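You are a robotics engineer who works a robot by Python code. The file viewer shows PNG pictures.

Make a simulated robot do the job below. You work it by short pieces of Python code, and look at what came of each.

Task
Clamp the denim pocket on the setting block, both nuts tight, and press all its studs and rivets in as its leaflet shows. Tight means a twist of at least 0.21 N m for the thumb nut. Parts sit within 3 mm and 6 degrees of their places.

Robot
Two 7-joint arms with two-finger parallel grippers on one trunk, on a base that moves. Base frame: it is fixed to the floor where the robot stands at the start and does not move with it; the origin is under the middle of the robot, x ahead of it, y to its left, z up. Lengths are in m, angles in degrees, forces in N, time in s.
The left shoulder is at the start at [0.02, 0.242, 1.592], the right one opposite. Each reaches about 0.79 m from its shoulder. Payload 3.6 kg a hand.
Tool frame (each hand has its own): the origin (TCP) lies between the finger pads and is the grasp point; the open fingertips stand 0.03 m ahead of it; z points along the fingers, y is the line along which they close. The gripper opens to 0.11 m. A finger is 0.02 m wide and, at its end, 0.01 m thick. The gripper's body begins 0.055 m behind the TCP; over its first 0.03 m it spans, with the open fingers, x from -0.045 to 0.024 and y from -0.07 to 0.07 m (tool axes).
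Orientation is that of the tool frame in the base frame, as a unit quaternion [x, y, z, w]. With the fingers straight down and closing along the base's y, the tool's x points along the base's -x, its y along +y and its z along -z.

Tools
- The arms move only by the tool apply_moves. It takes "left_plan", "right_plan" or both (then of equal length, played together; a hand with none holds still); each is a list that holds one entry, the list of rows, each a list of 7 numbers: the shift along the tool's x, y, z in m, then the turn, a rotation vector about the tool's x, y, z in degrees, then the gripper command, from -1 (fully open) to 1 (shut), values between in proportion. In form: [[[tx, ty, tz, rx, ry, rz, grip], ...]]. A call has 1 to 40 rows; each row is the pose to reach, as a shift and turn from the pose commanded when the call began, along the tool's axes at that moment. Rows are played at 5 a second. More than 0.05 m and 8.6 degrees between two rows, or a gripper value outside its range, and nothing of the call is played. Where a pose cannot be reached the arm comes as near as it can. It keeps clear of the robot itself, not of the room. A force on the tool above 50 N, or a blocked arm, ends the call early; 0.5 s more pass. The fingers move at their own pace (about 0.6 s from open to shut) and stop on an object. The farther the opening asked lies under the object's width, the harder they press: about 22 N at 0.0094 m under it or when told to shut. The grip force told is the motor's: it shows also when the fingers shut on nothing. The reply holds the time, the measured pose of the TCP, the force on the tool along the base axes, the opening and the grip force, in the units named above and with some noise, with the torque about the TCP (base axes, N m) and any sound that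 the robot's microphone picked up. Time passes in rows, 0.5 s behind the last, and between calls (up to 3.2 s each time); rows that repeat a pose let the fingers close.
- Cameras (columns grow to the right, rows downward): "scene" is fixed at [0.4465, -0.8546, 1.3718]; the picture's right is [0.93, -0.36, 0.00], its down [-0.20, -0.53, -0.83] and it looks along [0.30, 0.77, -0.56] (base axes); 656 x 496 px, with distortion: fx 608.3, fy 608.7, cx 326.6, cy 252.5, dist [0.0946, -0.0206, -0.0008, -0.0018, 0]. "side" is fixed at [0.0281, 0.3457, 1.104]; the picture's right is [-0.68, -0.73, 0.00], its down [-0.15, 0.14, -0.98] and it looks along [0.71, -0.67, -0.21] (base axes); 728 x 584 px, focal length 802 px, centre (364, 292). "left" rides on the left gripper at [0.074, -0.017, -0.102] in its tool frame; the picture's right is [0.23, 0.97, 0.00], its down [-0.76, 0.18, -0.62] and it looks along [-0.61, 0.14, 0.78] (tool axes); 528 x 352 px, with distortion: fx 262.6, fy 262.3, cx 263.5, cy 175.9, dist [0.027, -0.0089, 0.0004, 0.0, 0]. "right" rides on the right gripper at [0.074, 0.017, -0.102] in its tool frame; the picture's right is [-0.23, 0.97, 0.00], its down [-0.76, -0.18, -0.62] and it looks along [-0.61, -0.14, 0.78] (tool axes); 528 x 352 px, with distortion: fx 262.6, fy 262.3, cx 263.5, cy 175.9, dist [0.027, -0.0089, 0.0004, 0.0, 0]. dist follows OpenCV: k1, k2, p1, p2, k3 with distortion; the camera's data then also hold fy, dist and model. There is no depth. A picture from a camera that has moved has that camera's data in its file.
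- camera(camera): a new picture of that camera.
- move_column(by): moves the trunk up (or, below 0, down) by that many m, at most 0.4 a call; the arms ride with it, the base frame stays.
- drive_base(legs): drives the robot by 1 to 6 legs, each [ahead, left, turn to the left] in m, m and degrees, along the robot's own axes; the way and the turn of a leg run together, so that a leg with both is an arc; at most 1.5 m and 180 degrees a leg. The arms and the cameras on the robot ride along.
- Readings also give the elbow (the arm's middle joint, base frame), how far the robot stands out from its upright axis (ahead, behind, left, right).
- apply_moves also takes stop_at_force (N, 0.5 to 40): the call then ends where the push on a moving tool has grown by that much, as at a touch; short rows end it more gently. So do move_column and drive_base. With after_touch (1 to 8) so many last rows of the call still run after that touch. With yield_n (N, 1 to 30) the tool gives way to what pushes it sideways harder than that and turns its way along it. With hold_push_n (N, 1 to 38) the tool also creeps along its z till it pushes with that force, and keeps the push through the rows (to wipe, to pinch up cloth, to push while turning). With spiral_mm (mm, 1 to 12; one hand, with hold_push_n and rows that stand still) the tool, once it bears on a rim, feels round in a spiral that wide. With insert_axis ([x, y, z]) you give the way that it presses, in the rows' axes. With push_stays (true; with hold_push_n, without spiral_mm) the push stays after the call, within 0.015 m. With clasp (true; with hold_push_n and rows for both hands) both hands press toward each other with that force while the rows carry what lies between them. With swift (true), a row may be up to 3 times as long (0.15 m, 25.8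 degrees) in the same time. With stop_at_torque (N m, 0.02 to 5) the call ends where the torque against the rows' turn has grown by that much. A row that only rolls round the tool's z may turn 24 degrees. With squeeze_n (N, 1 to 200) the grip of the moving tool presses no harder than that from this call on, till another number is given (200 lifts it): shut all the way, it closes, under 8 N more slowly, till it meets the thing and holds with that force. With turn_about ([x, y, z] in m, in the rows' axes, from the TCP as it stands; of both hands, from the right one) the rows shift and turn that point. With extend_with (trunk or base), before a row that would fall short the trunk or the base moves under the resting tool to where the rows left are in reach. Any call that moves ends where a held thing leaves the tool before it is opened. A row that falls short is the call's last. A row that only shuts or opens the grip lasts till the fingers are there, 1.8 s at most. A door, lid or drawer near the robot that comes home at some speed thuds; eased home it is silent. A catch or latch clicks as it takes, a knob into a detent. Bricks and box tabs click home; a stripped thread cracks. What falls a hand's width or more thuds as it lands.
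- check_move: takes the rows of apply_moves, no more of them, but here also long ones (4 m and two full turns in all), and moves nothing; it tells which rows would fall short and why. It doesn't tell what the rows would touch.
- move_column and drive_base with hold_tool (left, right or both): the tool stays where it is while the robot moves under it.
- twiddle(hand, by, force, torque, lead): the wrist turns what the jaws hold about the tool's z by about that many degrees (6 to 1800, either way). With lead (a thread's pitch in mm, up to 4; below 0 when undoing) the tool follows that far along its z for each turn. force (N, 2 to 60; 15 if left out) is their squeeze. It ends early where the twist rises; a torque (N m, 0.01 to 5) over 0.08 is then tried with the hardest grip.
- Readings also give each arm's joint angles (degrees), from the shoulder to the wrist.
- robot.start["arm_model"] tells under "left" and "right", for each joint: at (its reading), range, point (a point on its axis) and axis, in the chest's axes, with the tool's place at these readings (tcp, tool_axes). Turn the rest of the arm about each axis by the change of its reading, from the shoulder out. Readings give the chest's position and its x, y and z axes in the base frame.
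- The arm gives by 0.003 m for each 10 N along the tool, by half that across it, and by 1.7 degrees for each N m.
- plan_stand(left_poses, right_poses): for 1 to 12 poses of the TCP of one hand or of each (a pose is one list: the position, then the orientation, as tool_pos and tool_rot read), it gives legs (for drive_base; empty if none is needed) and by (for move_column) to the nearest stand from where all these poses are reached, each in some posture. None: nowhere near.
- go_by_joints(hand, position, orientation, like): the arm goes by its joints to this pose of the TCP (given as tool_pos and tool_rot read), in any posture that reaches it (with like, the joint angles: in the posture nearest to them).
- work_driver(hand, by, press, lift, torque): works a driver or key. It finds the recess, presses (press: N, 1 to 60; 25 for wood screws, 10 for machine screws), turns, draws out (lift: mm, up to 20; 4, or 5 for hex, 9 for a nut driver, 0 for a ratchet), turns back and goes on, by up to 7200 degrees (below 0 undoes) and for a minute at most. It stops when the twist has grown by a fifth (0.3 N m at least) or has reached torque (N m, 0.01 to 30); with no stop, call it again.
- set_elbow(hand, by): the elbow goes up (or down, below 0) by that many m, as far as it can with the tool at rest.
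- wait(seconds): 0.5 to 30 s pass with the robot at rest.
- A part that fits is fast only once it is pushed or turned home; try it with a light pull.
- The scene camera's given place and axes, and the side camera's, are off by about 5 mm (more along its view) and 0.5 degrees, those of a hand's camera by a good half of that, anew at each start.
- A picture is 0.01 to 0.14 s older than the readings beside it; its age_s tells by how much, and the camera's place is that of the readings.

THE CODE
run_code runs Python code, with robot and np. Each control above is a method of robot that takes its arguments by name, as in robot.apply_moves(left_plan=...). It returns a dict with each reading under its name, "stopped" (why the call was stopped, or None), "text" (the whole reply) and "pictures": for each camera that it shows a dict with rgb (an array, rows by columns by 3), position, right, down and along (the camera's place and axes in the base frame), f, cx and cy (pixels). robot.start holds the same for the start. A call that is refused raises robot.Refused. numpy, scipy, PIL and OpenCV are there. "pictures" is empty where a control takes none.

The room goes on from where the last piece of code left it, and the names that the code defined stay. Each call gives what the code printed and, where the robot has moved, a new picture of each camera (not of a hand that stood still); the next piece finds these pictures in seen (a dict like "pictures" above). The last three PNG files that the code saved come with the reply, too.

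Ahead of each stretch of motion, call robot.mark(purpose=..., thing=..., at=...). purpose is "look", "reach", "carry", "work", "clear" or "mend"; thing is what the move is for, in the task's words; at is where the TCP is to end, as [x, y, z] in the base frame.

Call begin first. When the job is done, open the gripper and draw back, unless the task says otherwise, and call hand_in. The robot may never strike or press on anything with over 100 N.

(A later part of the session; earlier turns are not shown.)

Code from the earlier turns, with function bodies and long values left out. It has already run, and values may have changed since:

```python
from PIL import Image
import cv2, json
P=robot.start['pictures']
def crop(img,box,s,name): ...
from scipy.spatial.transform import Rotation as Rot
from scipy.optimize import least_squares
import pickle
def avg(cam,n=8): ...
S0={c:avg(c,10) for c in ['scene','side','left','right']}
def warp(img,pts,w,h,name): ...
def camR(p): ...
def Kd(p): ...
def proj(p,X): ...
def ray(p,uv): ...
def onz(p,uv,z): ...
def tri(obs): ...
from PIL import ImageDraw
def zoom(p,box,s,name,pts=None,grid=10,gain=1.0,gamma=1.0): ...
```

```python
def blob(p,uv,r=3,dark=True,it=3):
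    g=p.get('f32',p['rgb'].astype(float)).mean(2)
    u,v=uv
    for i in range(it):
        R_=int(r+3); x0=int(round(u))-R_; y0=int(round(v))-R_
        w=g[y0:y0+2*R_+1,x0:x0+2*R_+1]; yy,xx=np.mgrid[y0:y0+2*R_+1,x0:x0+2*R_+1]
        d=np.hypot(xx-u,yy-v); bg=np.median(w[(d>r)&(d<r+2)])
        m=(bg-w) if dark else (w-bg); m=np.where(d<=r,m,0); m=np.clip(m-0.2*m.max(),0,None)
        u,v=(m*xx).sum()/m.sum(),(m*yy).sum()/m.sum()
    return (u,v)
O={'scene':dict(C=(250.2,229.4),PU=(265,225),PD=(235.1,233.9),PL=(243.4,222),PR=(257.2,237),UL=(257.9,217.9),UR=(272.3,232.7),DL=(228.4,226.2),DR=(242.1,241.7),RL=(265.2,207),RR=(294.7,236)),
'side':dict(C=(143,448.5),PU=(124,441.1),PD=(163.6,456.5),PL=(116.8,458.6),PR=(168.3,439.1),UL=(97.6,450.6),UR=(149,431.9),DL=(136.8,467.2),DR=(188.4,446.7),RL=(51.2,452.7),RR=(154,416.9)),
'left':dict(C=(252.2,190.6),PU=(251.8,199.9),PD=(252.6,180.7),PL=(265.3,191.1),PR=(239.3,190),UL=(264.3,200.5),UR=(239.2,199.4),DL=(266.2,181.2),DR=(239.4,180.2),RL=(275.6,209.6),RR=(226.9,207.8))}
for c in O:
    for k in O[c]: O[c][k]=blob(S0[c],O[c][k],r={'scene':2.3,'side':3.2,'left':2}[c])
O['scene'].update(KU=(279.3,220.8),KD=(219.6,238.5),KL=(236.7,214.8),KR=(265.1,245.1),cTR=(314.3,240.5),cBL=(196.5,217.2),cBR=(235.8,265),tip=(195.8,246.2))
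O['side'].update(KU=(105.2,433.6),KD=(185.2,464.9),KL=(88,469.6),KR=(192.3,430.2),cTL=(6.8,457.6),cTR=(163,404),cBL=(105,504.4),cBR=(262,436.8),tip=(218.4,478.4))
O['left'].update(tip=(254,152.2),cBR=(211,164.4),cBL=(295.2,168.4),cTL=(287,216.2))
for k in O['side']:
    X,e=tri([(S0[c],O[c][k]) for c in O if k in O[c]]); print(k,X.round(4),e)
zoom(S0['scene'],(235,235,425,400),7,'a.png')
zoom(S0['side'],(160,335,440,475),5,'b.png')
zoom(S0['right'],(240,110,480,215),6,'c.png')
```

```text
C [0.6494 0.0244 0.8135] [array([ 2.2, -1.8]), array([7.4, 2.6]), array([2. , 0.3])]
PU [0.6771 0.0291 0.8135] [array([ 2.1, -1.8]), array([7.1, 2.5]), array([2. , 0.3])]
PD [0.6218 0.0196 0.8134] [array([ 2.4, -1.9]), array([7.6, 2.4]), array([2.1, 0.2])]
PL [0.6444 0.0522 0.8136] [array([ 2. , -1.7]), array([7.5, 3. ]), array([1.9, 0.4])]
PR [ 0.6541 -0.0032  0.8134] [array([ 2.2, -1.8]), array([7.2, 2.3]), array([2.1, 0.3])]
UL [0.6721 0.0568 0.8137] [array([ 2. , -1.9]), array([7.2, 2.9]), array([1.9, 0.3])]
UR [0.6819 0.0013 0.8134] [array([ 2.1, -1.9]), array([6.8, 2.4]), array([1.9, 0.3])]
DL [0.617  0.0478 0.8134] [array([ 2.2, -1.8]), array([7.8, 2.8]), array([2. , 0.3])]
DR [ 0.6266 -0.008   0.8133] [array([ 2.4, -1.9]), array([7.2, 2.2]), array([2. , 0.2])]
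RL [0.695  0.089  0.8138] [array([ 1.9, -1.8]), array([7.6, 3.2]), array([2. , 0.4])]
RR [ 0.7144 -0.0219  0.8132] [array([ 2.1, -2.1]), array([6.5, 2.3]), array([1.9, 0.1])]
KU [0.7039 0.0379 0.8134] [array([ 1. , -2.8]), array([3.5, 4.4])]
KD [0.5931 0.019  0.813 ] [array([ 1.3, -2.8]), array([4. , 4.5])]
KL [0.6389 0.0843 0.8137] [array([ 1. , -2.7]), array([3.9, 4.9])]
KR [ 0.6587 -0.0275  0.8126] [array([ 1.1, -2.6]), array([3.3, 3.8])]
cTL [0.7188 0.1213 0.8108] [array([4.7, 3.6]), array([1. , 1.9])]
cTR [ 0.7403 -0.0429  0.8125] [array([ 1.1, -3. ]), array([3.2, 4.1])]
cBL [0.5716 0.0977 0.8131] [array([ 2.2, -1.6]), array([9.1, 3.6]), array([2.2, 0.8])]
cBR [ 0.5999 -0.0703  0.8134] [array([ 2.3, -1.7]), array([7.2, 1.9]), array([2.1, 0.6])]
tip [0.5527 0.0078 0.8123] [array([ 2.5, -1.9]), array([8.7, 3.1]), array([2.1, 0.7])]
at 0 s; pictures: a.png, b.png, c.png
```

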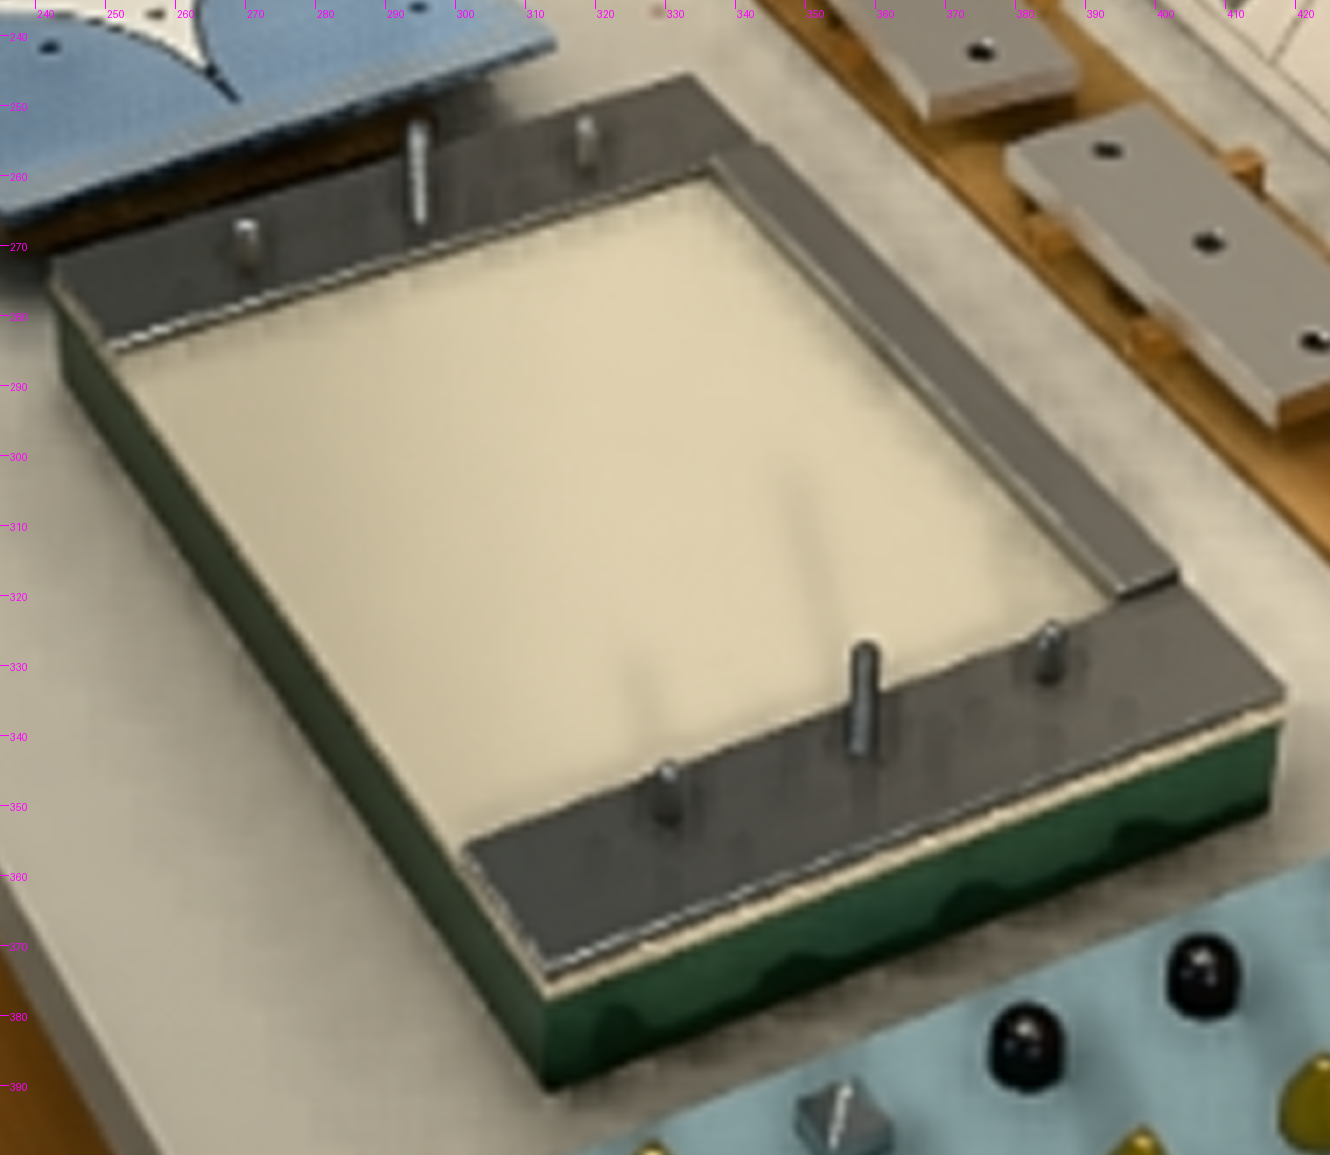

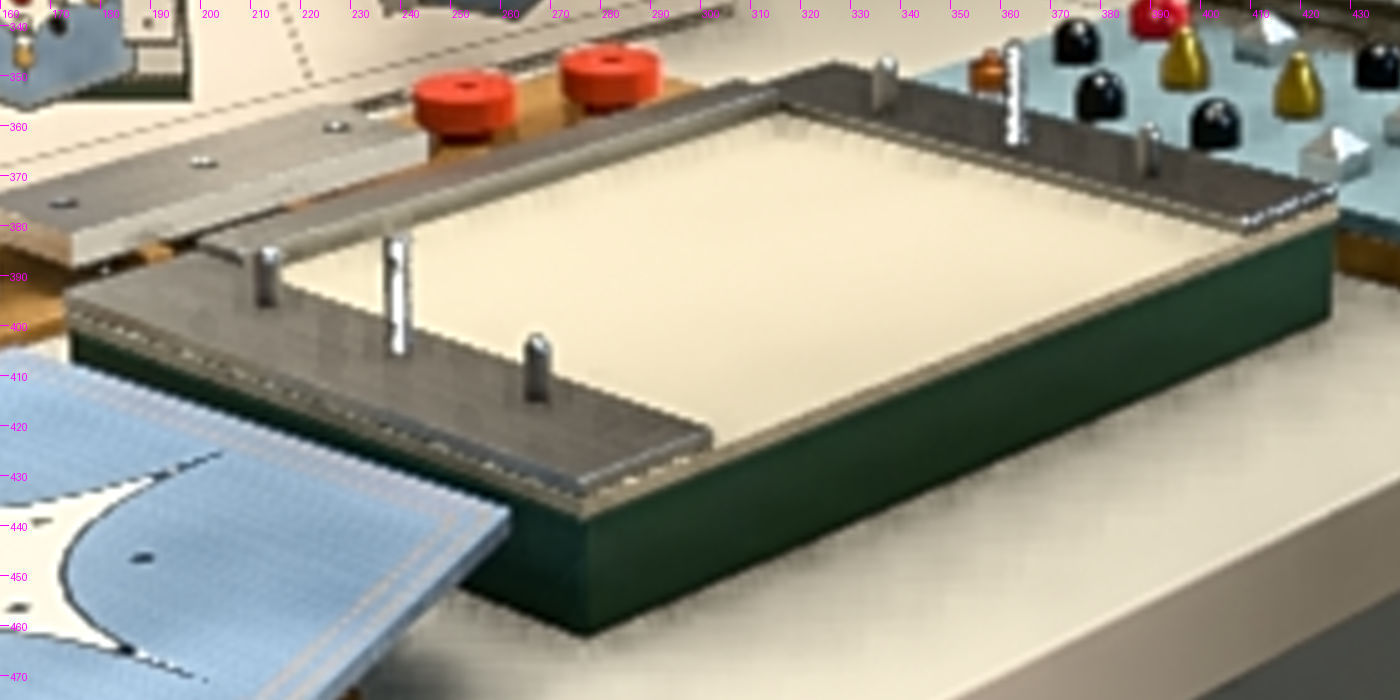

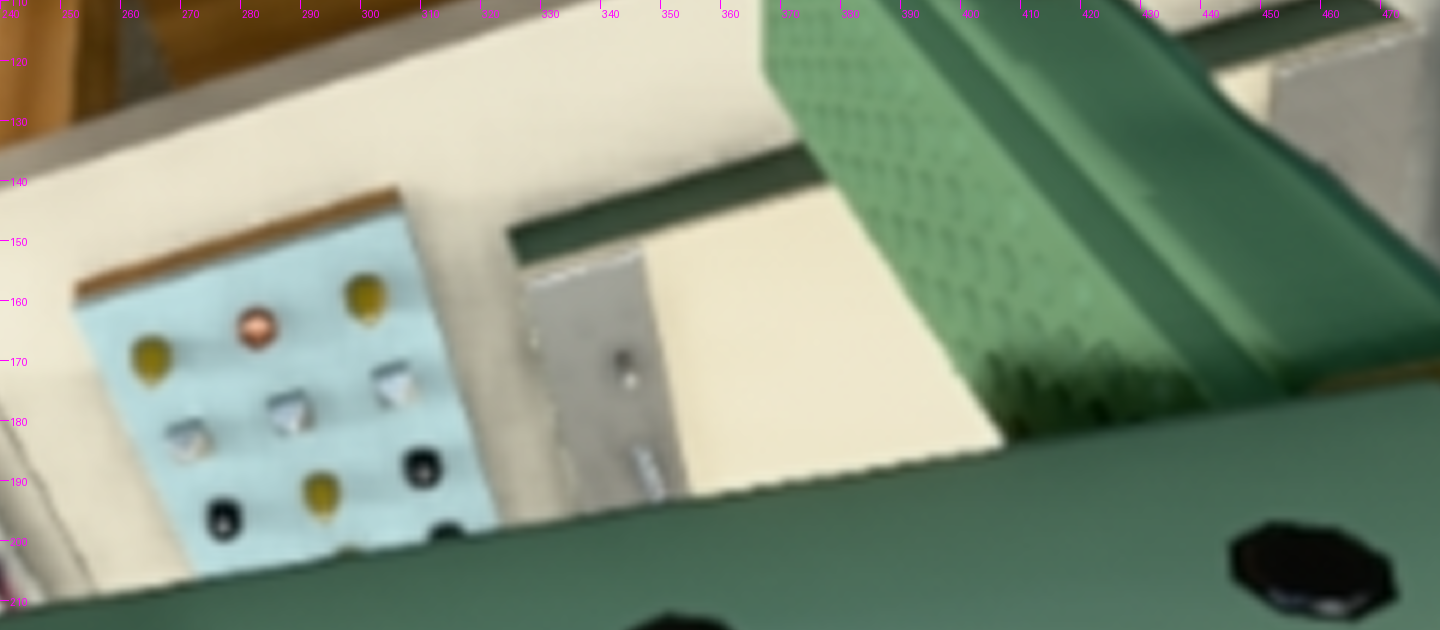

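```python
zoom(S0['scene'],(295,345,500,490),7,'a.png')
zoom(S0['side'],(335,325,515,405),8,'b.png')
zoom(S0['scene'],(325,205,505,355),8,'c.png')
```

```text
at 0 s; pictures: a.png, b.png, c.png
```

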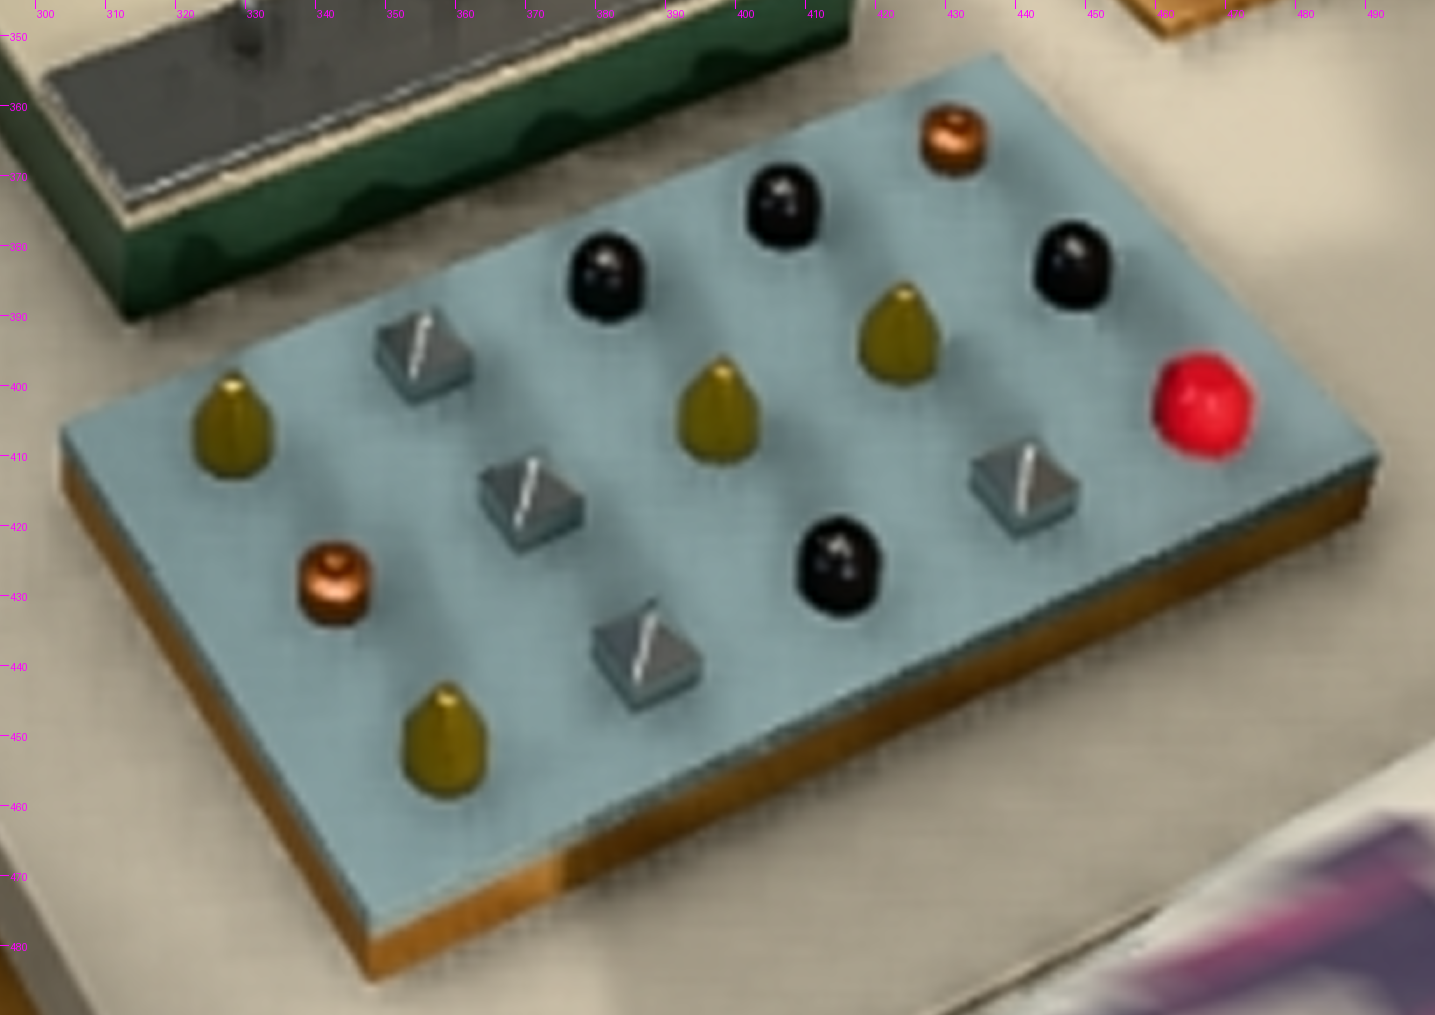

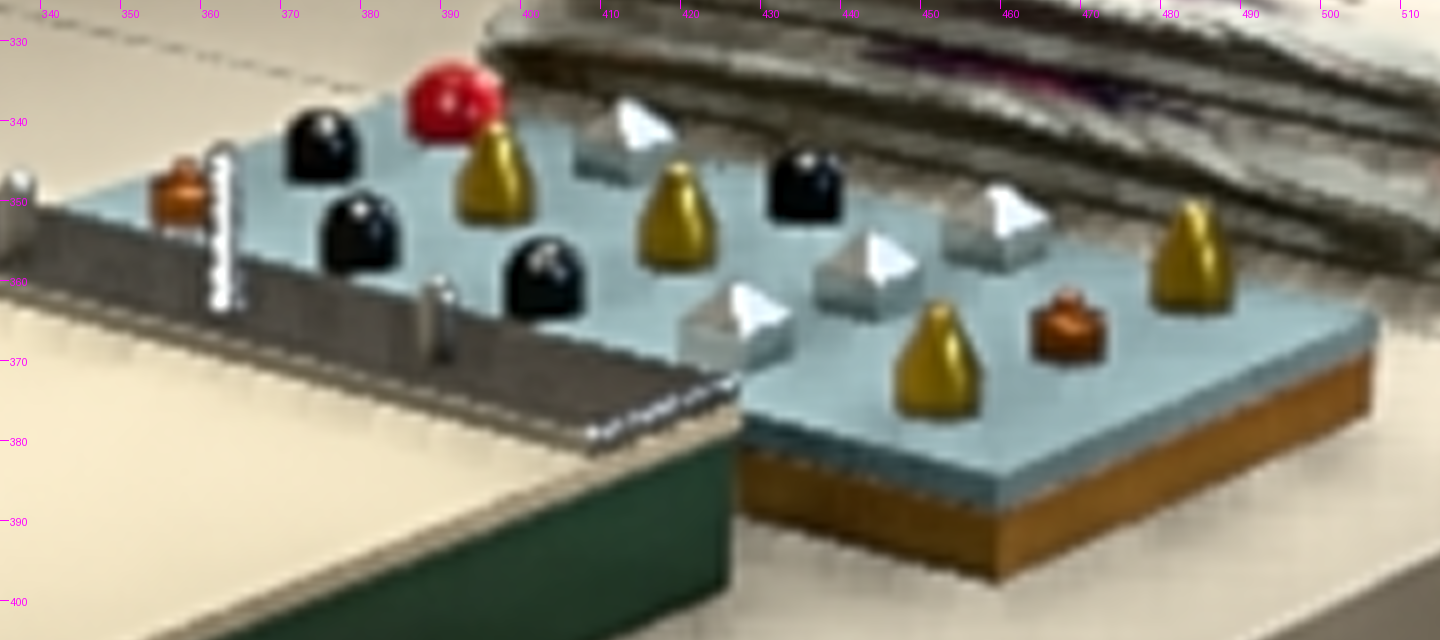

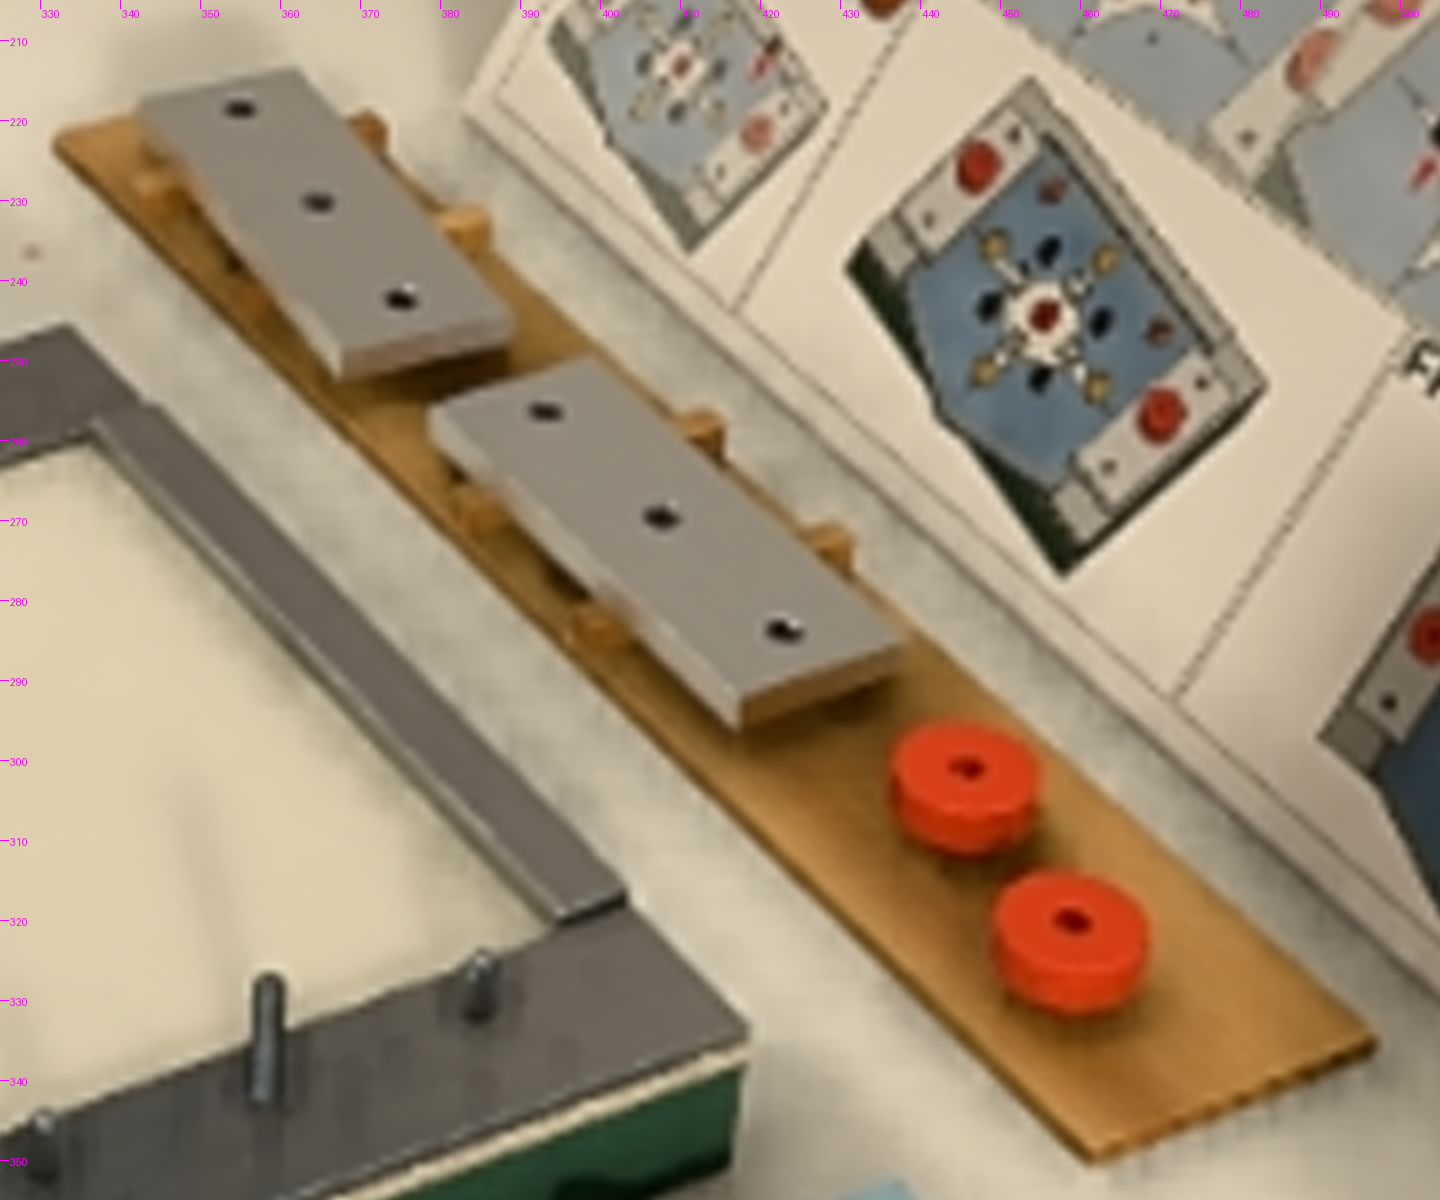

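```python
zoom(S0['side'],(20,335,320,445),5,'a.png')
zoom(S0['side'],(330,0,728,170),4,'b.png',grid=20)
zoom(S0['left'],(0,110,140,200),9,'c.png')
```

```text
at 0 s; pictures: a.png, b.png, c.png
```

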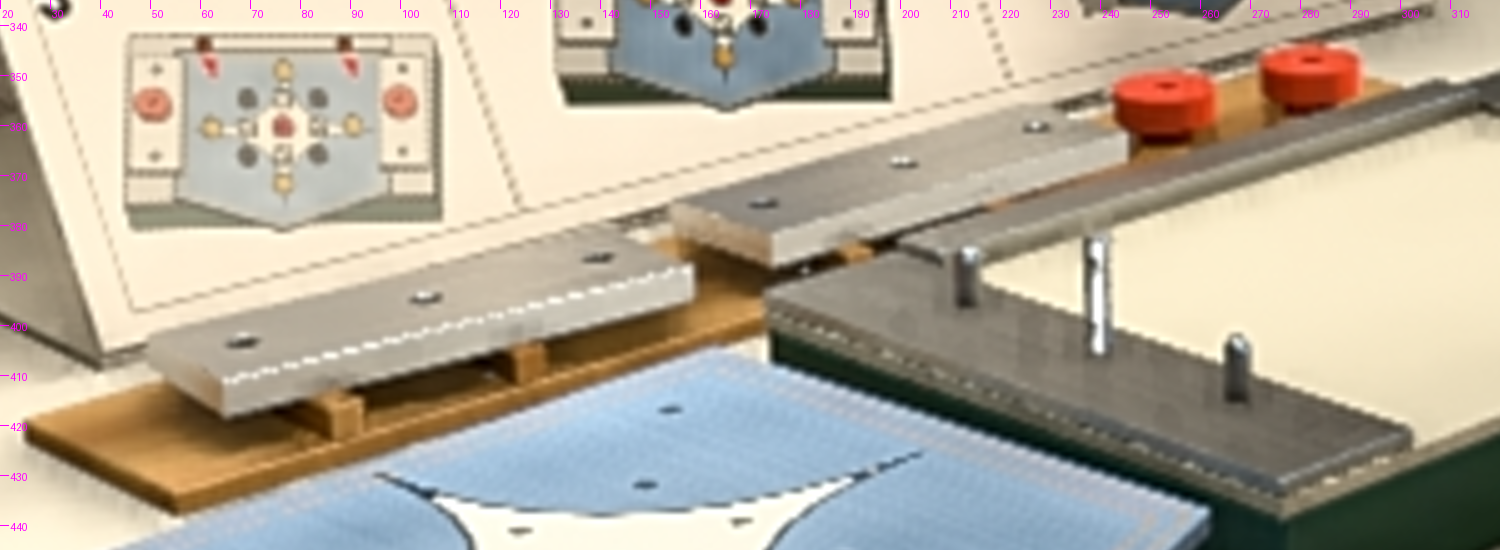

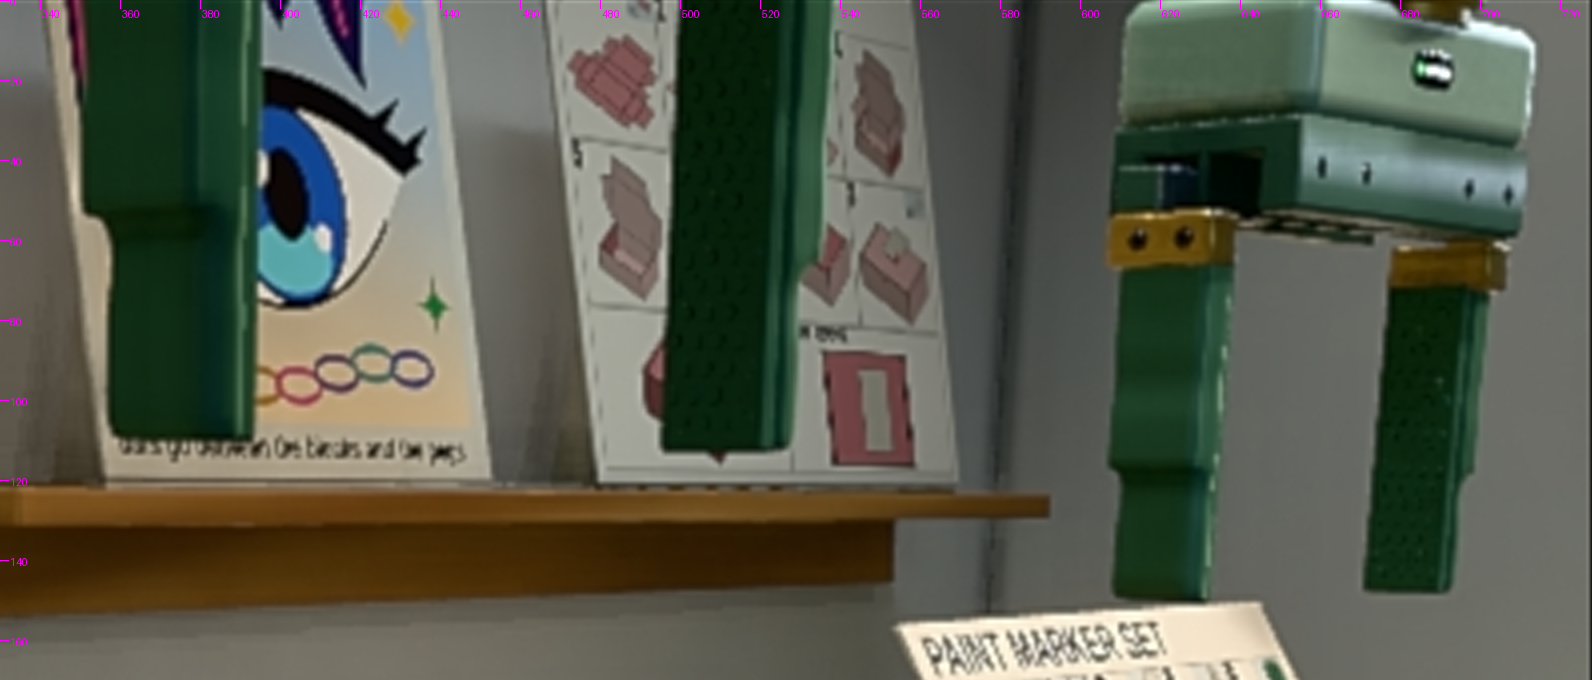

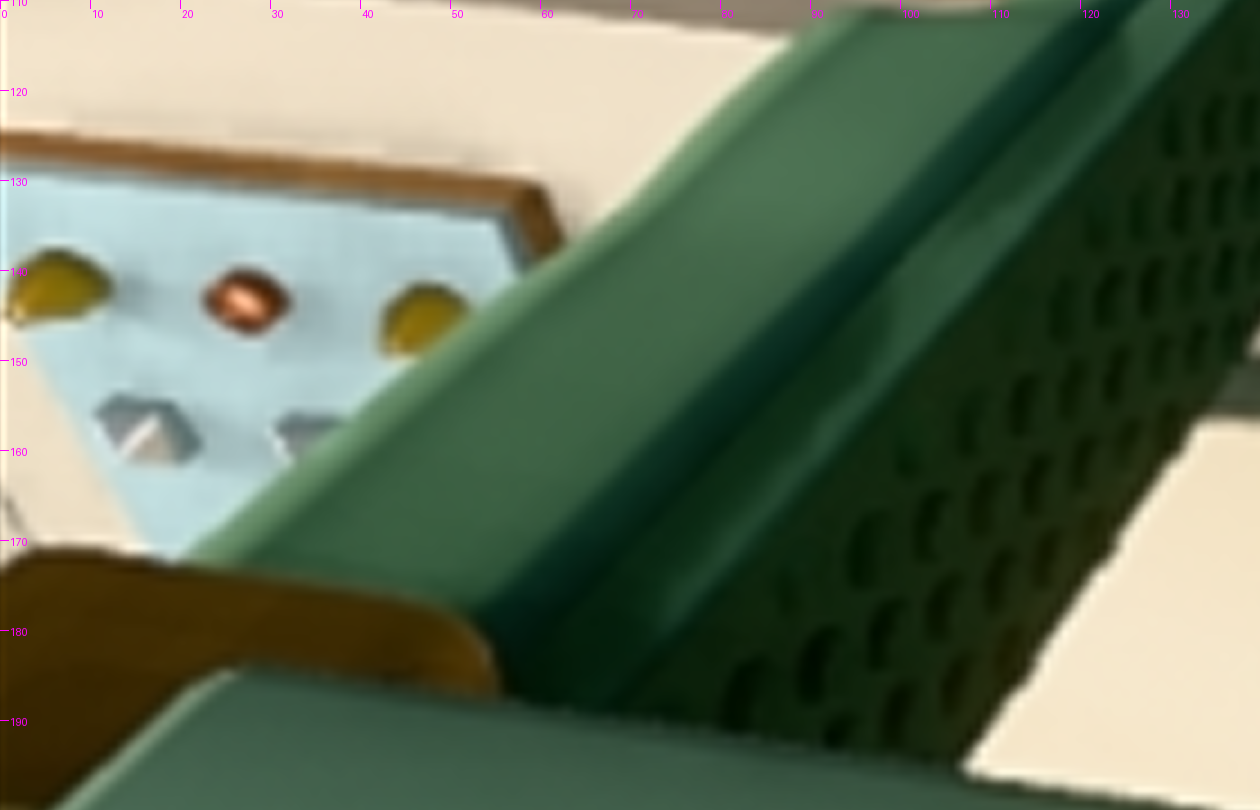

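```python
O['right']={}
def add(n,**k):
    for c,v in k.items(): O[c][n]=v
add('bNRb',scene=(313.3,391.1),side=(426.4,398.6),right=(324.7,148.5))
add('bNLb',scene=(244.3,290),side=(277.2,462.6),left=(203.3,155.6))
add('boltLt',scene=(294.6,252.7),side=(239.2,382.4))
add('boltLb',scene=(295,266.2),side=(240,405.4),left=(190.3,193.6))
add('boltRt',scene=(358.6,327.6),side=(363.2,343.4))
add('boltRb',scene=(357.9,341.7),side=(363.2,363.4),right=(347,185.6))
add('pinLn',scene=(270.1,266.7),side=(267.6,402.2)); add('pinLf',scene=(318.7,252),side=(213.2,384.4))
add('pinRn',scene=(330.4,344.3),side=(390,359.6)); add('pinRf',scene=(385.1,324.6),side=(337,346.6))
add('A0',scene=(355,218.6),side=(68.6,403.6)); add('A1',scene=(364.8,230.3),side=(105.2,394.4)); add('A2',scene=(375.1,242.4),side=(139.6,386.6))
add('B0',scene=(393.1,256.5),side=(172.8,375.8)); add('B1',scene=(407.6,269.6),side=(200.6,367.4)); add('B2',scene=(423.1,283.8),side=(227.2,360.2))
add('nutA',scene=(445.9,301),side=(253,351.8)); add('nutB',scene=(459,320),side=(282.2,346.8))
add('board',scene=(331.6,223.7),side=(55.2,437.8))
add('tNLt',scene=(303.9,406.4),side=(460,384.7),right=(307,145.2),left=(55.2,134.2))
add('tNLb',scene=(304.1,415),side=(460,397.7),right=(306.3,141.2),left=(60,130.4))
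add('tNRt',scene=(347.9,476.1),side=(507.2,363.7),right=(252.3,161.3))
add('tNRb',scene=(348.1,485.3),side=(506.5,376.5),right=(252.7,157.7))
add('K1',scene=(328.1,398.6),side=(452.4,362.7)); add('K2',scene=(358.7,443),side=(484.3,350.2))
add('K3',scene=(398.1,396.4),side=(419.7,345.5)); add('K4',scene=(424.1,385.9),side=(397,340.2))
add('P1',scene=(356,389.6),side=(427.2,360.5)); add('P2',scene=(371.3,410.3),side=(443.9,353.9))
add('P3',scene=(388.1,431.9),side=(459.5,348)); add('P4',scene=(442.1,408.3),side=(413.1,337.1))
add('lfNL',scene=(383.2,219.6),side=(40.5,408.3)); add('lfTL',scene=(468.5,67.3)); 
O['scene'].pop('lfTL')
O['side'].pop('cTL');O['left'].pop('cTL')
# noise of readings
rs=[robot.camera(camera='left') for i in range(8)]
print(rs[0].keys())
print(np.std([r['pictures']['left']['position'] for r in rs],0),np.std([r['pictures']['left']['along'] for r in rs],0))
def corr(p,x):
    # x: 3 shift (camera axes), 3 rot (camera axes)
    q=dict(p); R=camR(p); q['position']=np.array(p['position'])+x[:3]@R
    R2=Rot.from_rotvec(x[3:]).as_matrix()@R
    q['right'],q['down'],q['along']=R2; return q
names=sorted({k for c in O for k in O[c]})
cams=['scene','side','left','right']
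X0=np.array([tri([(S0[c],O[c][k]) for c in O if k in O[c]])[0] for k in names])
def res(v):
    r=[]; X=v[24:].reshape(-1,3)
    for i,c in enumerate(cams):
        x=v[6*i:6*i+6]; p=corr(S0[c],x); ks=list(O[c]); idx=[names.index(k) for k in ks]
        r.append(((proj(p,X[idx])-np.array([O[c][k] for k in ks]))/0.4).ravel())
        f=1 if i<2 else 0.55
        r.append(x/np.array([.003*f,.003*f,.005*f]+[np.radians(.3*f)]*3))
    return np.concatenate(r)
sol=least_squares(res,np.r_[np.zeros(24),X0.ravel()],loss='soft_l1',x_scale=0.001)
for i,c in enumerate(cams): print(c,(sol.x[6*i:6*i+3]*1000).round(1),np.degrees(sol.x[6*i+3:6*i+6]).round(2))
W=dict(zip(names,sol.x[24:].reshape(-1,3)))
CX={c:sol.x[6*i:6*i+6] for i,c in enumerate(cams)}
C0={c:corr(S0[c],CX[c]) for c in cams}
for k in names: print(k,W[k].round(4),[(c,(proj(C0[c],W[k])[0]-O[c][k]).round(1).tolist()) for c in cams if k in O[c]])
```

```text
dict_keys(['stopped', 'text', 'taken', 'pictures'])
[5.55111512e-17 0.00000000e+00 2.22044605e-16] [0. 0. 0.]
scene [-1.5 -0.7  5.5] [-0.25 -0.1   0.01]
side [6.4 1.2 1. ] [0.03 0.13 0.23]
left [4.1 0.6 1.4] [-0.   -0.3  -0.17]
right [-3.2  1.   0.4] [0.07 0.26 0.01]
A0 [0.8381 0.0139 0.8025] [('scene', [-0.0, 0.1]), ('side', [-0.0, -0.0])]
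A1 [ 0.8388 -0.0281  0.8025] [('scene', [0.1, -0.2]), ('side', [0.1, 0.1])]
A2 [ 0.8392 -0.0699  0.802 ] [('scene', [0.0, -0.0]), ('side', [0.0, 0.0])]
B0 [ 0.8492 -0.1184  0.8017] [('scene', [0.0, -0.1]), ('side', [0.1, 0.1])]
B1 [ 0.8543 -0.16    0.802 ] [('scene', [0.1, -0.3]), ('side', [0.1, 0.2])]
B2 [ 0.8592 -0.202   0.8016] [('scene', [0.0, -0.1]), ('side', [0.1, 0.1])]
C [0.6473 0.0267 0.8148] [('scene', [-0.0, 0.0]), ('side', [-0.0, -0.0]), ('left', [0.0, 0.0])]
DL [0.6149 0.0499 0.8149] [('scene', [-0.0, 0.0]), ('side', [-0.0, -0.0]), ('left', [-0.0, -0.1])]
DR [ 0.6245 -0.0055  0.8146] [('scene', [0.1, -0.0]), ('side', [-0.0, -0.0]), ('left', [0.0, -0.2])]
K1 [ 0.6334 -0.3763  0.8136] [('scene', [0.0, -0.0]), ('side', [0.0, 0.0])]
K2 [ 0.6417 -0.4481  0.8134] [('scene', [-0.0, 0.0]), ('side', [-0.0, -0.0])]
K3 [ 0.7131 -0.4033  0.8134] [('scene', [-0.1, 0.1]), ('side', [-0.1, -0.1])]
K4 [ 0.7507 -0.3994  0.8134] [('scene', [-0.0, 0.0]), ('side', [-0.0, -0.0])]
KD [0.5919 0.0172 0.8147] [('scene', [-0.0, 0.1]), ('side', [-0.0, -0.0])]
KL [0.6377 0.0823 0.8152] [('scene', [-0.0, 0.1]), ('side', [-0.0, -0.0])]
KR [ 0.657  -0.0291  0.8142] [('scene', [-0.1, 0.2]), ('side', [-0.1, -0.1])]
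KU [0.7025 0.0362 0.815 ] [('scene', [0.0, -0.0]), ('side', [0.0, 0.0])]
P1 [ 0.6715 -0.372   0.8091] [('scene', [-0.2, 0.5]), ('side', [-0.4, -0.3])]
P2 [ 0.6755 -0.4082  0.8094] [('scene', [-0.1, 0.3]), ('side', [-0.3, -0.2])]
P3 [ 0.68   -0.4437  0.8094] [('scene', [-0.2, 0.4]), ('side', [-0.5, -0.3])]
P4 [ 0.7552 -0.4354  0.81  ] [('scene', [0.0, -0.0]), ('side', [0.0, 0.0])]
PD [0.6197 0.022  0.8147] [('scene', [0.1, -0.0]), ('side', [0.0, -0.0]), ('left', [0.1, -0.1])]
PL [0.6423 0.0542 0.815 ] [('scene', [-0.1, 0.1]), ('side', [-0.1, -0.0]), ('left', [-0.1, 0.1])]
PR [ 6.519e-01 -6.000e-04  8.146e-01] [('scene', [0.0, 0.1]), ('side', [0.0, -0.0]), ('left', [0.1, -0.0])]
PU [0.675  0.0314 0.8147] [('scene', [-0.0, 0.1]), ('side', [-0.0, -0.1]), ('left', [0.0, -0.0])]
RL [0.6929 0.0909 0.8152] [('scene', [-0.0, 0.1]), ('side', [0.0, -0.0]), ('left', [0.0, 0.1])]
RR [ 0.7122 -0.0194  0.8143] [('scene', [0.0, -0.1]), ('side', [0.0, 0.0]), ('left', [-0.0, -0.1])]
UL [0.6699 0.0588 0.815 ] [('scene', [-0.0, 0.0]), ('side', [-0.1, -0.0]), ('left', [-0.1, -0.1])]
UR [0.6797 0.0037 0.8146] [('scene', [-0.0, 0.0]), ('side', [-0.0, -0.0]), ('left', [-0.1, 0.0])]
bNLb [ 0.6039 -0.0884  0.7806] [('scene', [0.1, -0.9]), ('side', [0.1, 0.2]), ('left', [-0.3, -0.1])]
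bNRb [ 0.6316 -0.3287  0.7797] [('scene', [0.0, -0.0]), ('side', [-0.0, -0.0]), ('right', [-0.1, -0.1])]
board [0.8046 0.0439 0.7819] [('scene', [-0.0, 0.1]), ('side', [-0.0, -0.0])]
boltLb [ 0.6847 -0.1023  0.8133] [('scene', [0.2, -0.0]), ('side', [0.0, -0.2]), ('left', [0.4, -0.8])]
boltLt [ 0.6845 -0.1018  0.8383] [('scene', [-0.1, 0.3]), ('side', [-0.1, -0.1])]
boltRb [ 0.7072 -0.297   0.8125] [('scene', [0.0, 0.0]), ('side', [-0.0, -0.0]), ('right', [0.0, -0.0])]
boltRt [ 0.7074 -0.2971  0.8375] [('scene', [0.0, -0.0]), ('side', [0.0, 0.0])]
cBL [0.5699 0.0997 0.8149] [('scene', [-0.0, 0.1]), ('side', [0.1, 0.0]), ('left', [0.2, 0.4])]
cBR [ 0.598  -0.0673  0.8146] [('scene', [-0.1, 0.0]), ('side', [0.0, 0.1]), ('left', [0.0, 0.3])]
cTR [ 0.7385 -0.0441  0.8144] [('scene', [0.1, -0.3]), ('side', [0.1, 0.1])]
lfNL [0.8993 0.0216 0.7823] [('scene', [-0.1, 0.2]), ('side', [-0.1, -0.1])]
nutA [ 0.871  -0.2503  0.8005] [('scene', [0.1, -0.2]), ('side', [0.1, 0.1])]
nutB [ 0.8661 -0.2947  0.8   ] [('scene', [-0.0, 0.1]), ('side', [-0.0, -0.1])]
pinLf [ 0.7263 -0.0971  0.8267] [('scene', [-0.0, 0.1]), ('side', [-0.0, -0.1])]
pinLn [ 0.6429 -0.1071  0.8266] [('scene', [0.1, -0.2]), ('side', [0.1, 0.1])]
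pinRf [ 0.7494 -0.2918  0.8255] [('scene', [0.1, -0.1]), ('side', [0.1, 0.1])]
pinRn [ 0.6658 -0.3015  0.8256] [('scene', [0.0, -0.0]), ('side', [0.0, 0.0])]
tNLb [ 0.6075 -0.3612  0.7795] [('scene', [-0.0, 0.1]), ('side', [-0.1, -0.2]), ('left', [0.1, -0.1]), ('right', [-0.1, -0.0])]
tNLt [ 0.6076 -0.3613  0.7951] [('scene', [-0.0, -0.1]), ('side', [0.2, 0.3]), ('left', [-0.1, 0.1]), ('right', [0.2, 0.4])]
tNRb [ 0.6209 -0.4697  0.7784] [('scene', [0.2, -0.2]), ('side', [0.1, 0.0]), ('right', [-0.0, -0.5])]
tNRt [ 0.6201 -0.4697  0.795 ] [('scene', [0.1, -0.3]), ('side', [0.5, 0.6]), ('right', [-0.1, 0.4])]
tip [0.551  0.0104 0.8142] [('scene', [0.1, -0.4]), ('side', [0.2, 0.2]), ('left', [0.1, 0.5])]
at 0 s; pictures: none, as the robot has not moved
```

```python
def ortho(p,z,xr,yr,s=5000,name=None,c=(0,0),yaw=0,grid=0.01,pts=None,gain=1,gamma=1):
    # view from above, local x up, local y left
    h=int((xr[1]-xr[0])*s); w=int((yr[1]-yr[0])*s)
    lx=xr[1]-np.arange(h)/s; ly=yr[1]-np.arange(w)/s
    LX,LY=np.meshgrid(lx,ly,indexing='ij'); a=np.radians(yaw)
    X=np.stack([c[0]+np.cos(a)*LX-np.sin(a)*LY,c[1]+np.sin(a)*LX+np.cos(a)*LY,np.full_like(LX,z)],-1).reshape(-1,3)
    uv=proj(p,X).reshape(h,w,2).astype(np.float32)
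    o=cv2.remap(p['rgb'],uv[...,0],uv[...,1],cv2.INTER_CUBIC)
    if gain!=1 or gamma!=1: o=np.clip(255*(o/255.)**gamma*gain,0,255).astype(np.uint8)
    im=Image.fromarray(o); d=ImageDraw.Draw(im)
    if grid:
        for x in np.arange(np.ceil(xr[0]/grid),xr[1]/grid)*grid:
            v=(xr[1]-x)*s; d.line([(0,v),(10,v)],fill=(255,0,255)); d.text((12,v-5),'%d'%round(x*1000),fill=(255,0,255))
        for y in np.arange(np.ceil(yr[0]/grid),yr[1]/grid)*grid:
            v=(yr[1]-y)*s; d.line([(v,0),(v,10)],fill=(255,0,255)); d.text((v-8,12),'%d'%round(y*1000),fill=(255,0,255))
    if pts is not None:
        for q in pts:
            a_,b_=(yr[1]-q[1])*s,(xr[1]-q[0])*s
            d.line([(a_-6,b_),(a_+6,b_)],fill=(0,255,0)); d.line([(a_,b_-6),(a_,b_+6)],fill=(0,255,0))
    if name: im.save(name)
    return im
BC=(W['boltLt']+W['boltRt'])/2; d=W['boltLt']-W['boltRt']; BY=np.degrees(np.arctan2(-d[0],d[1])); print(BC,BY,np.linalg.norm(d))
d=W['RL']-W['RR']; PY=np.degrees(np.arctan2(-d[0],d[1])); print(PY)
ortho(C0['scene'],0.813,(-0.11,0.1),(-0.14,0.14),5000,'a.png',BC,BY)
ortho(C0['scene'],0.8148,(-0.11,0.1),(-0.11,0.11),5000,'b.png',W['C'],PY)
ortho(C0['scene'],0.780,(0.45,1.0),(-0.55,0.25),1800,'c.png',grid=0.05)
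```

```text
[ 0.69593288 -0.19947444  0.8379136 ] 6.694591588927966 0.19662291318711841
9.917622966103206
at 0 s; pictures: a.png, b.png, c.png
```

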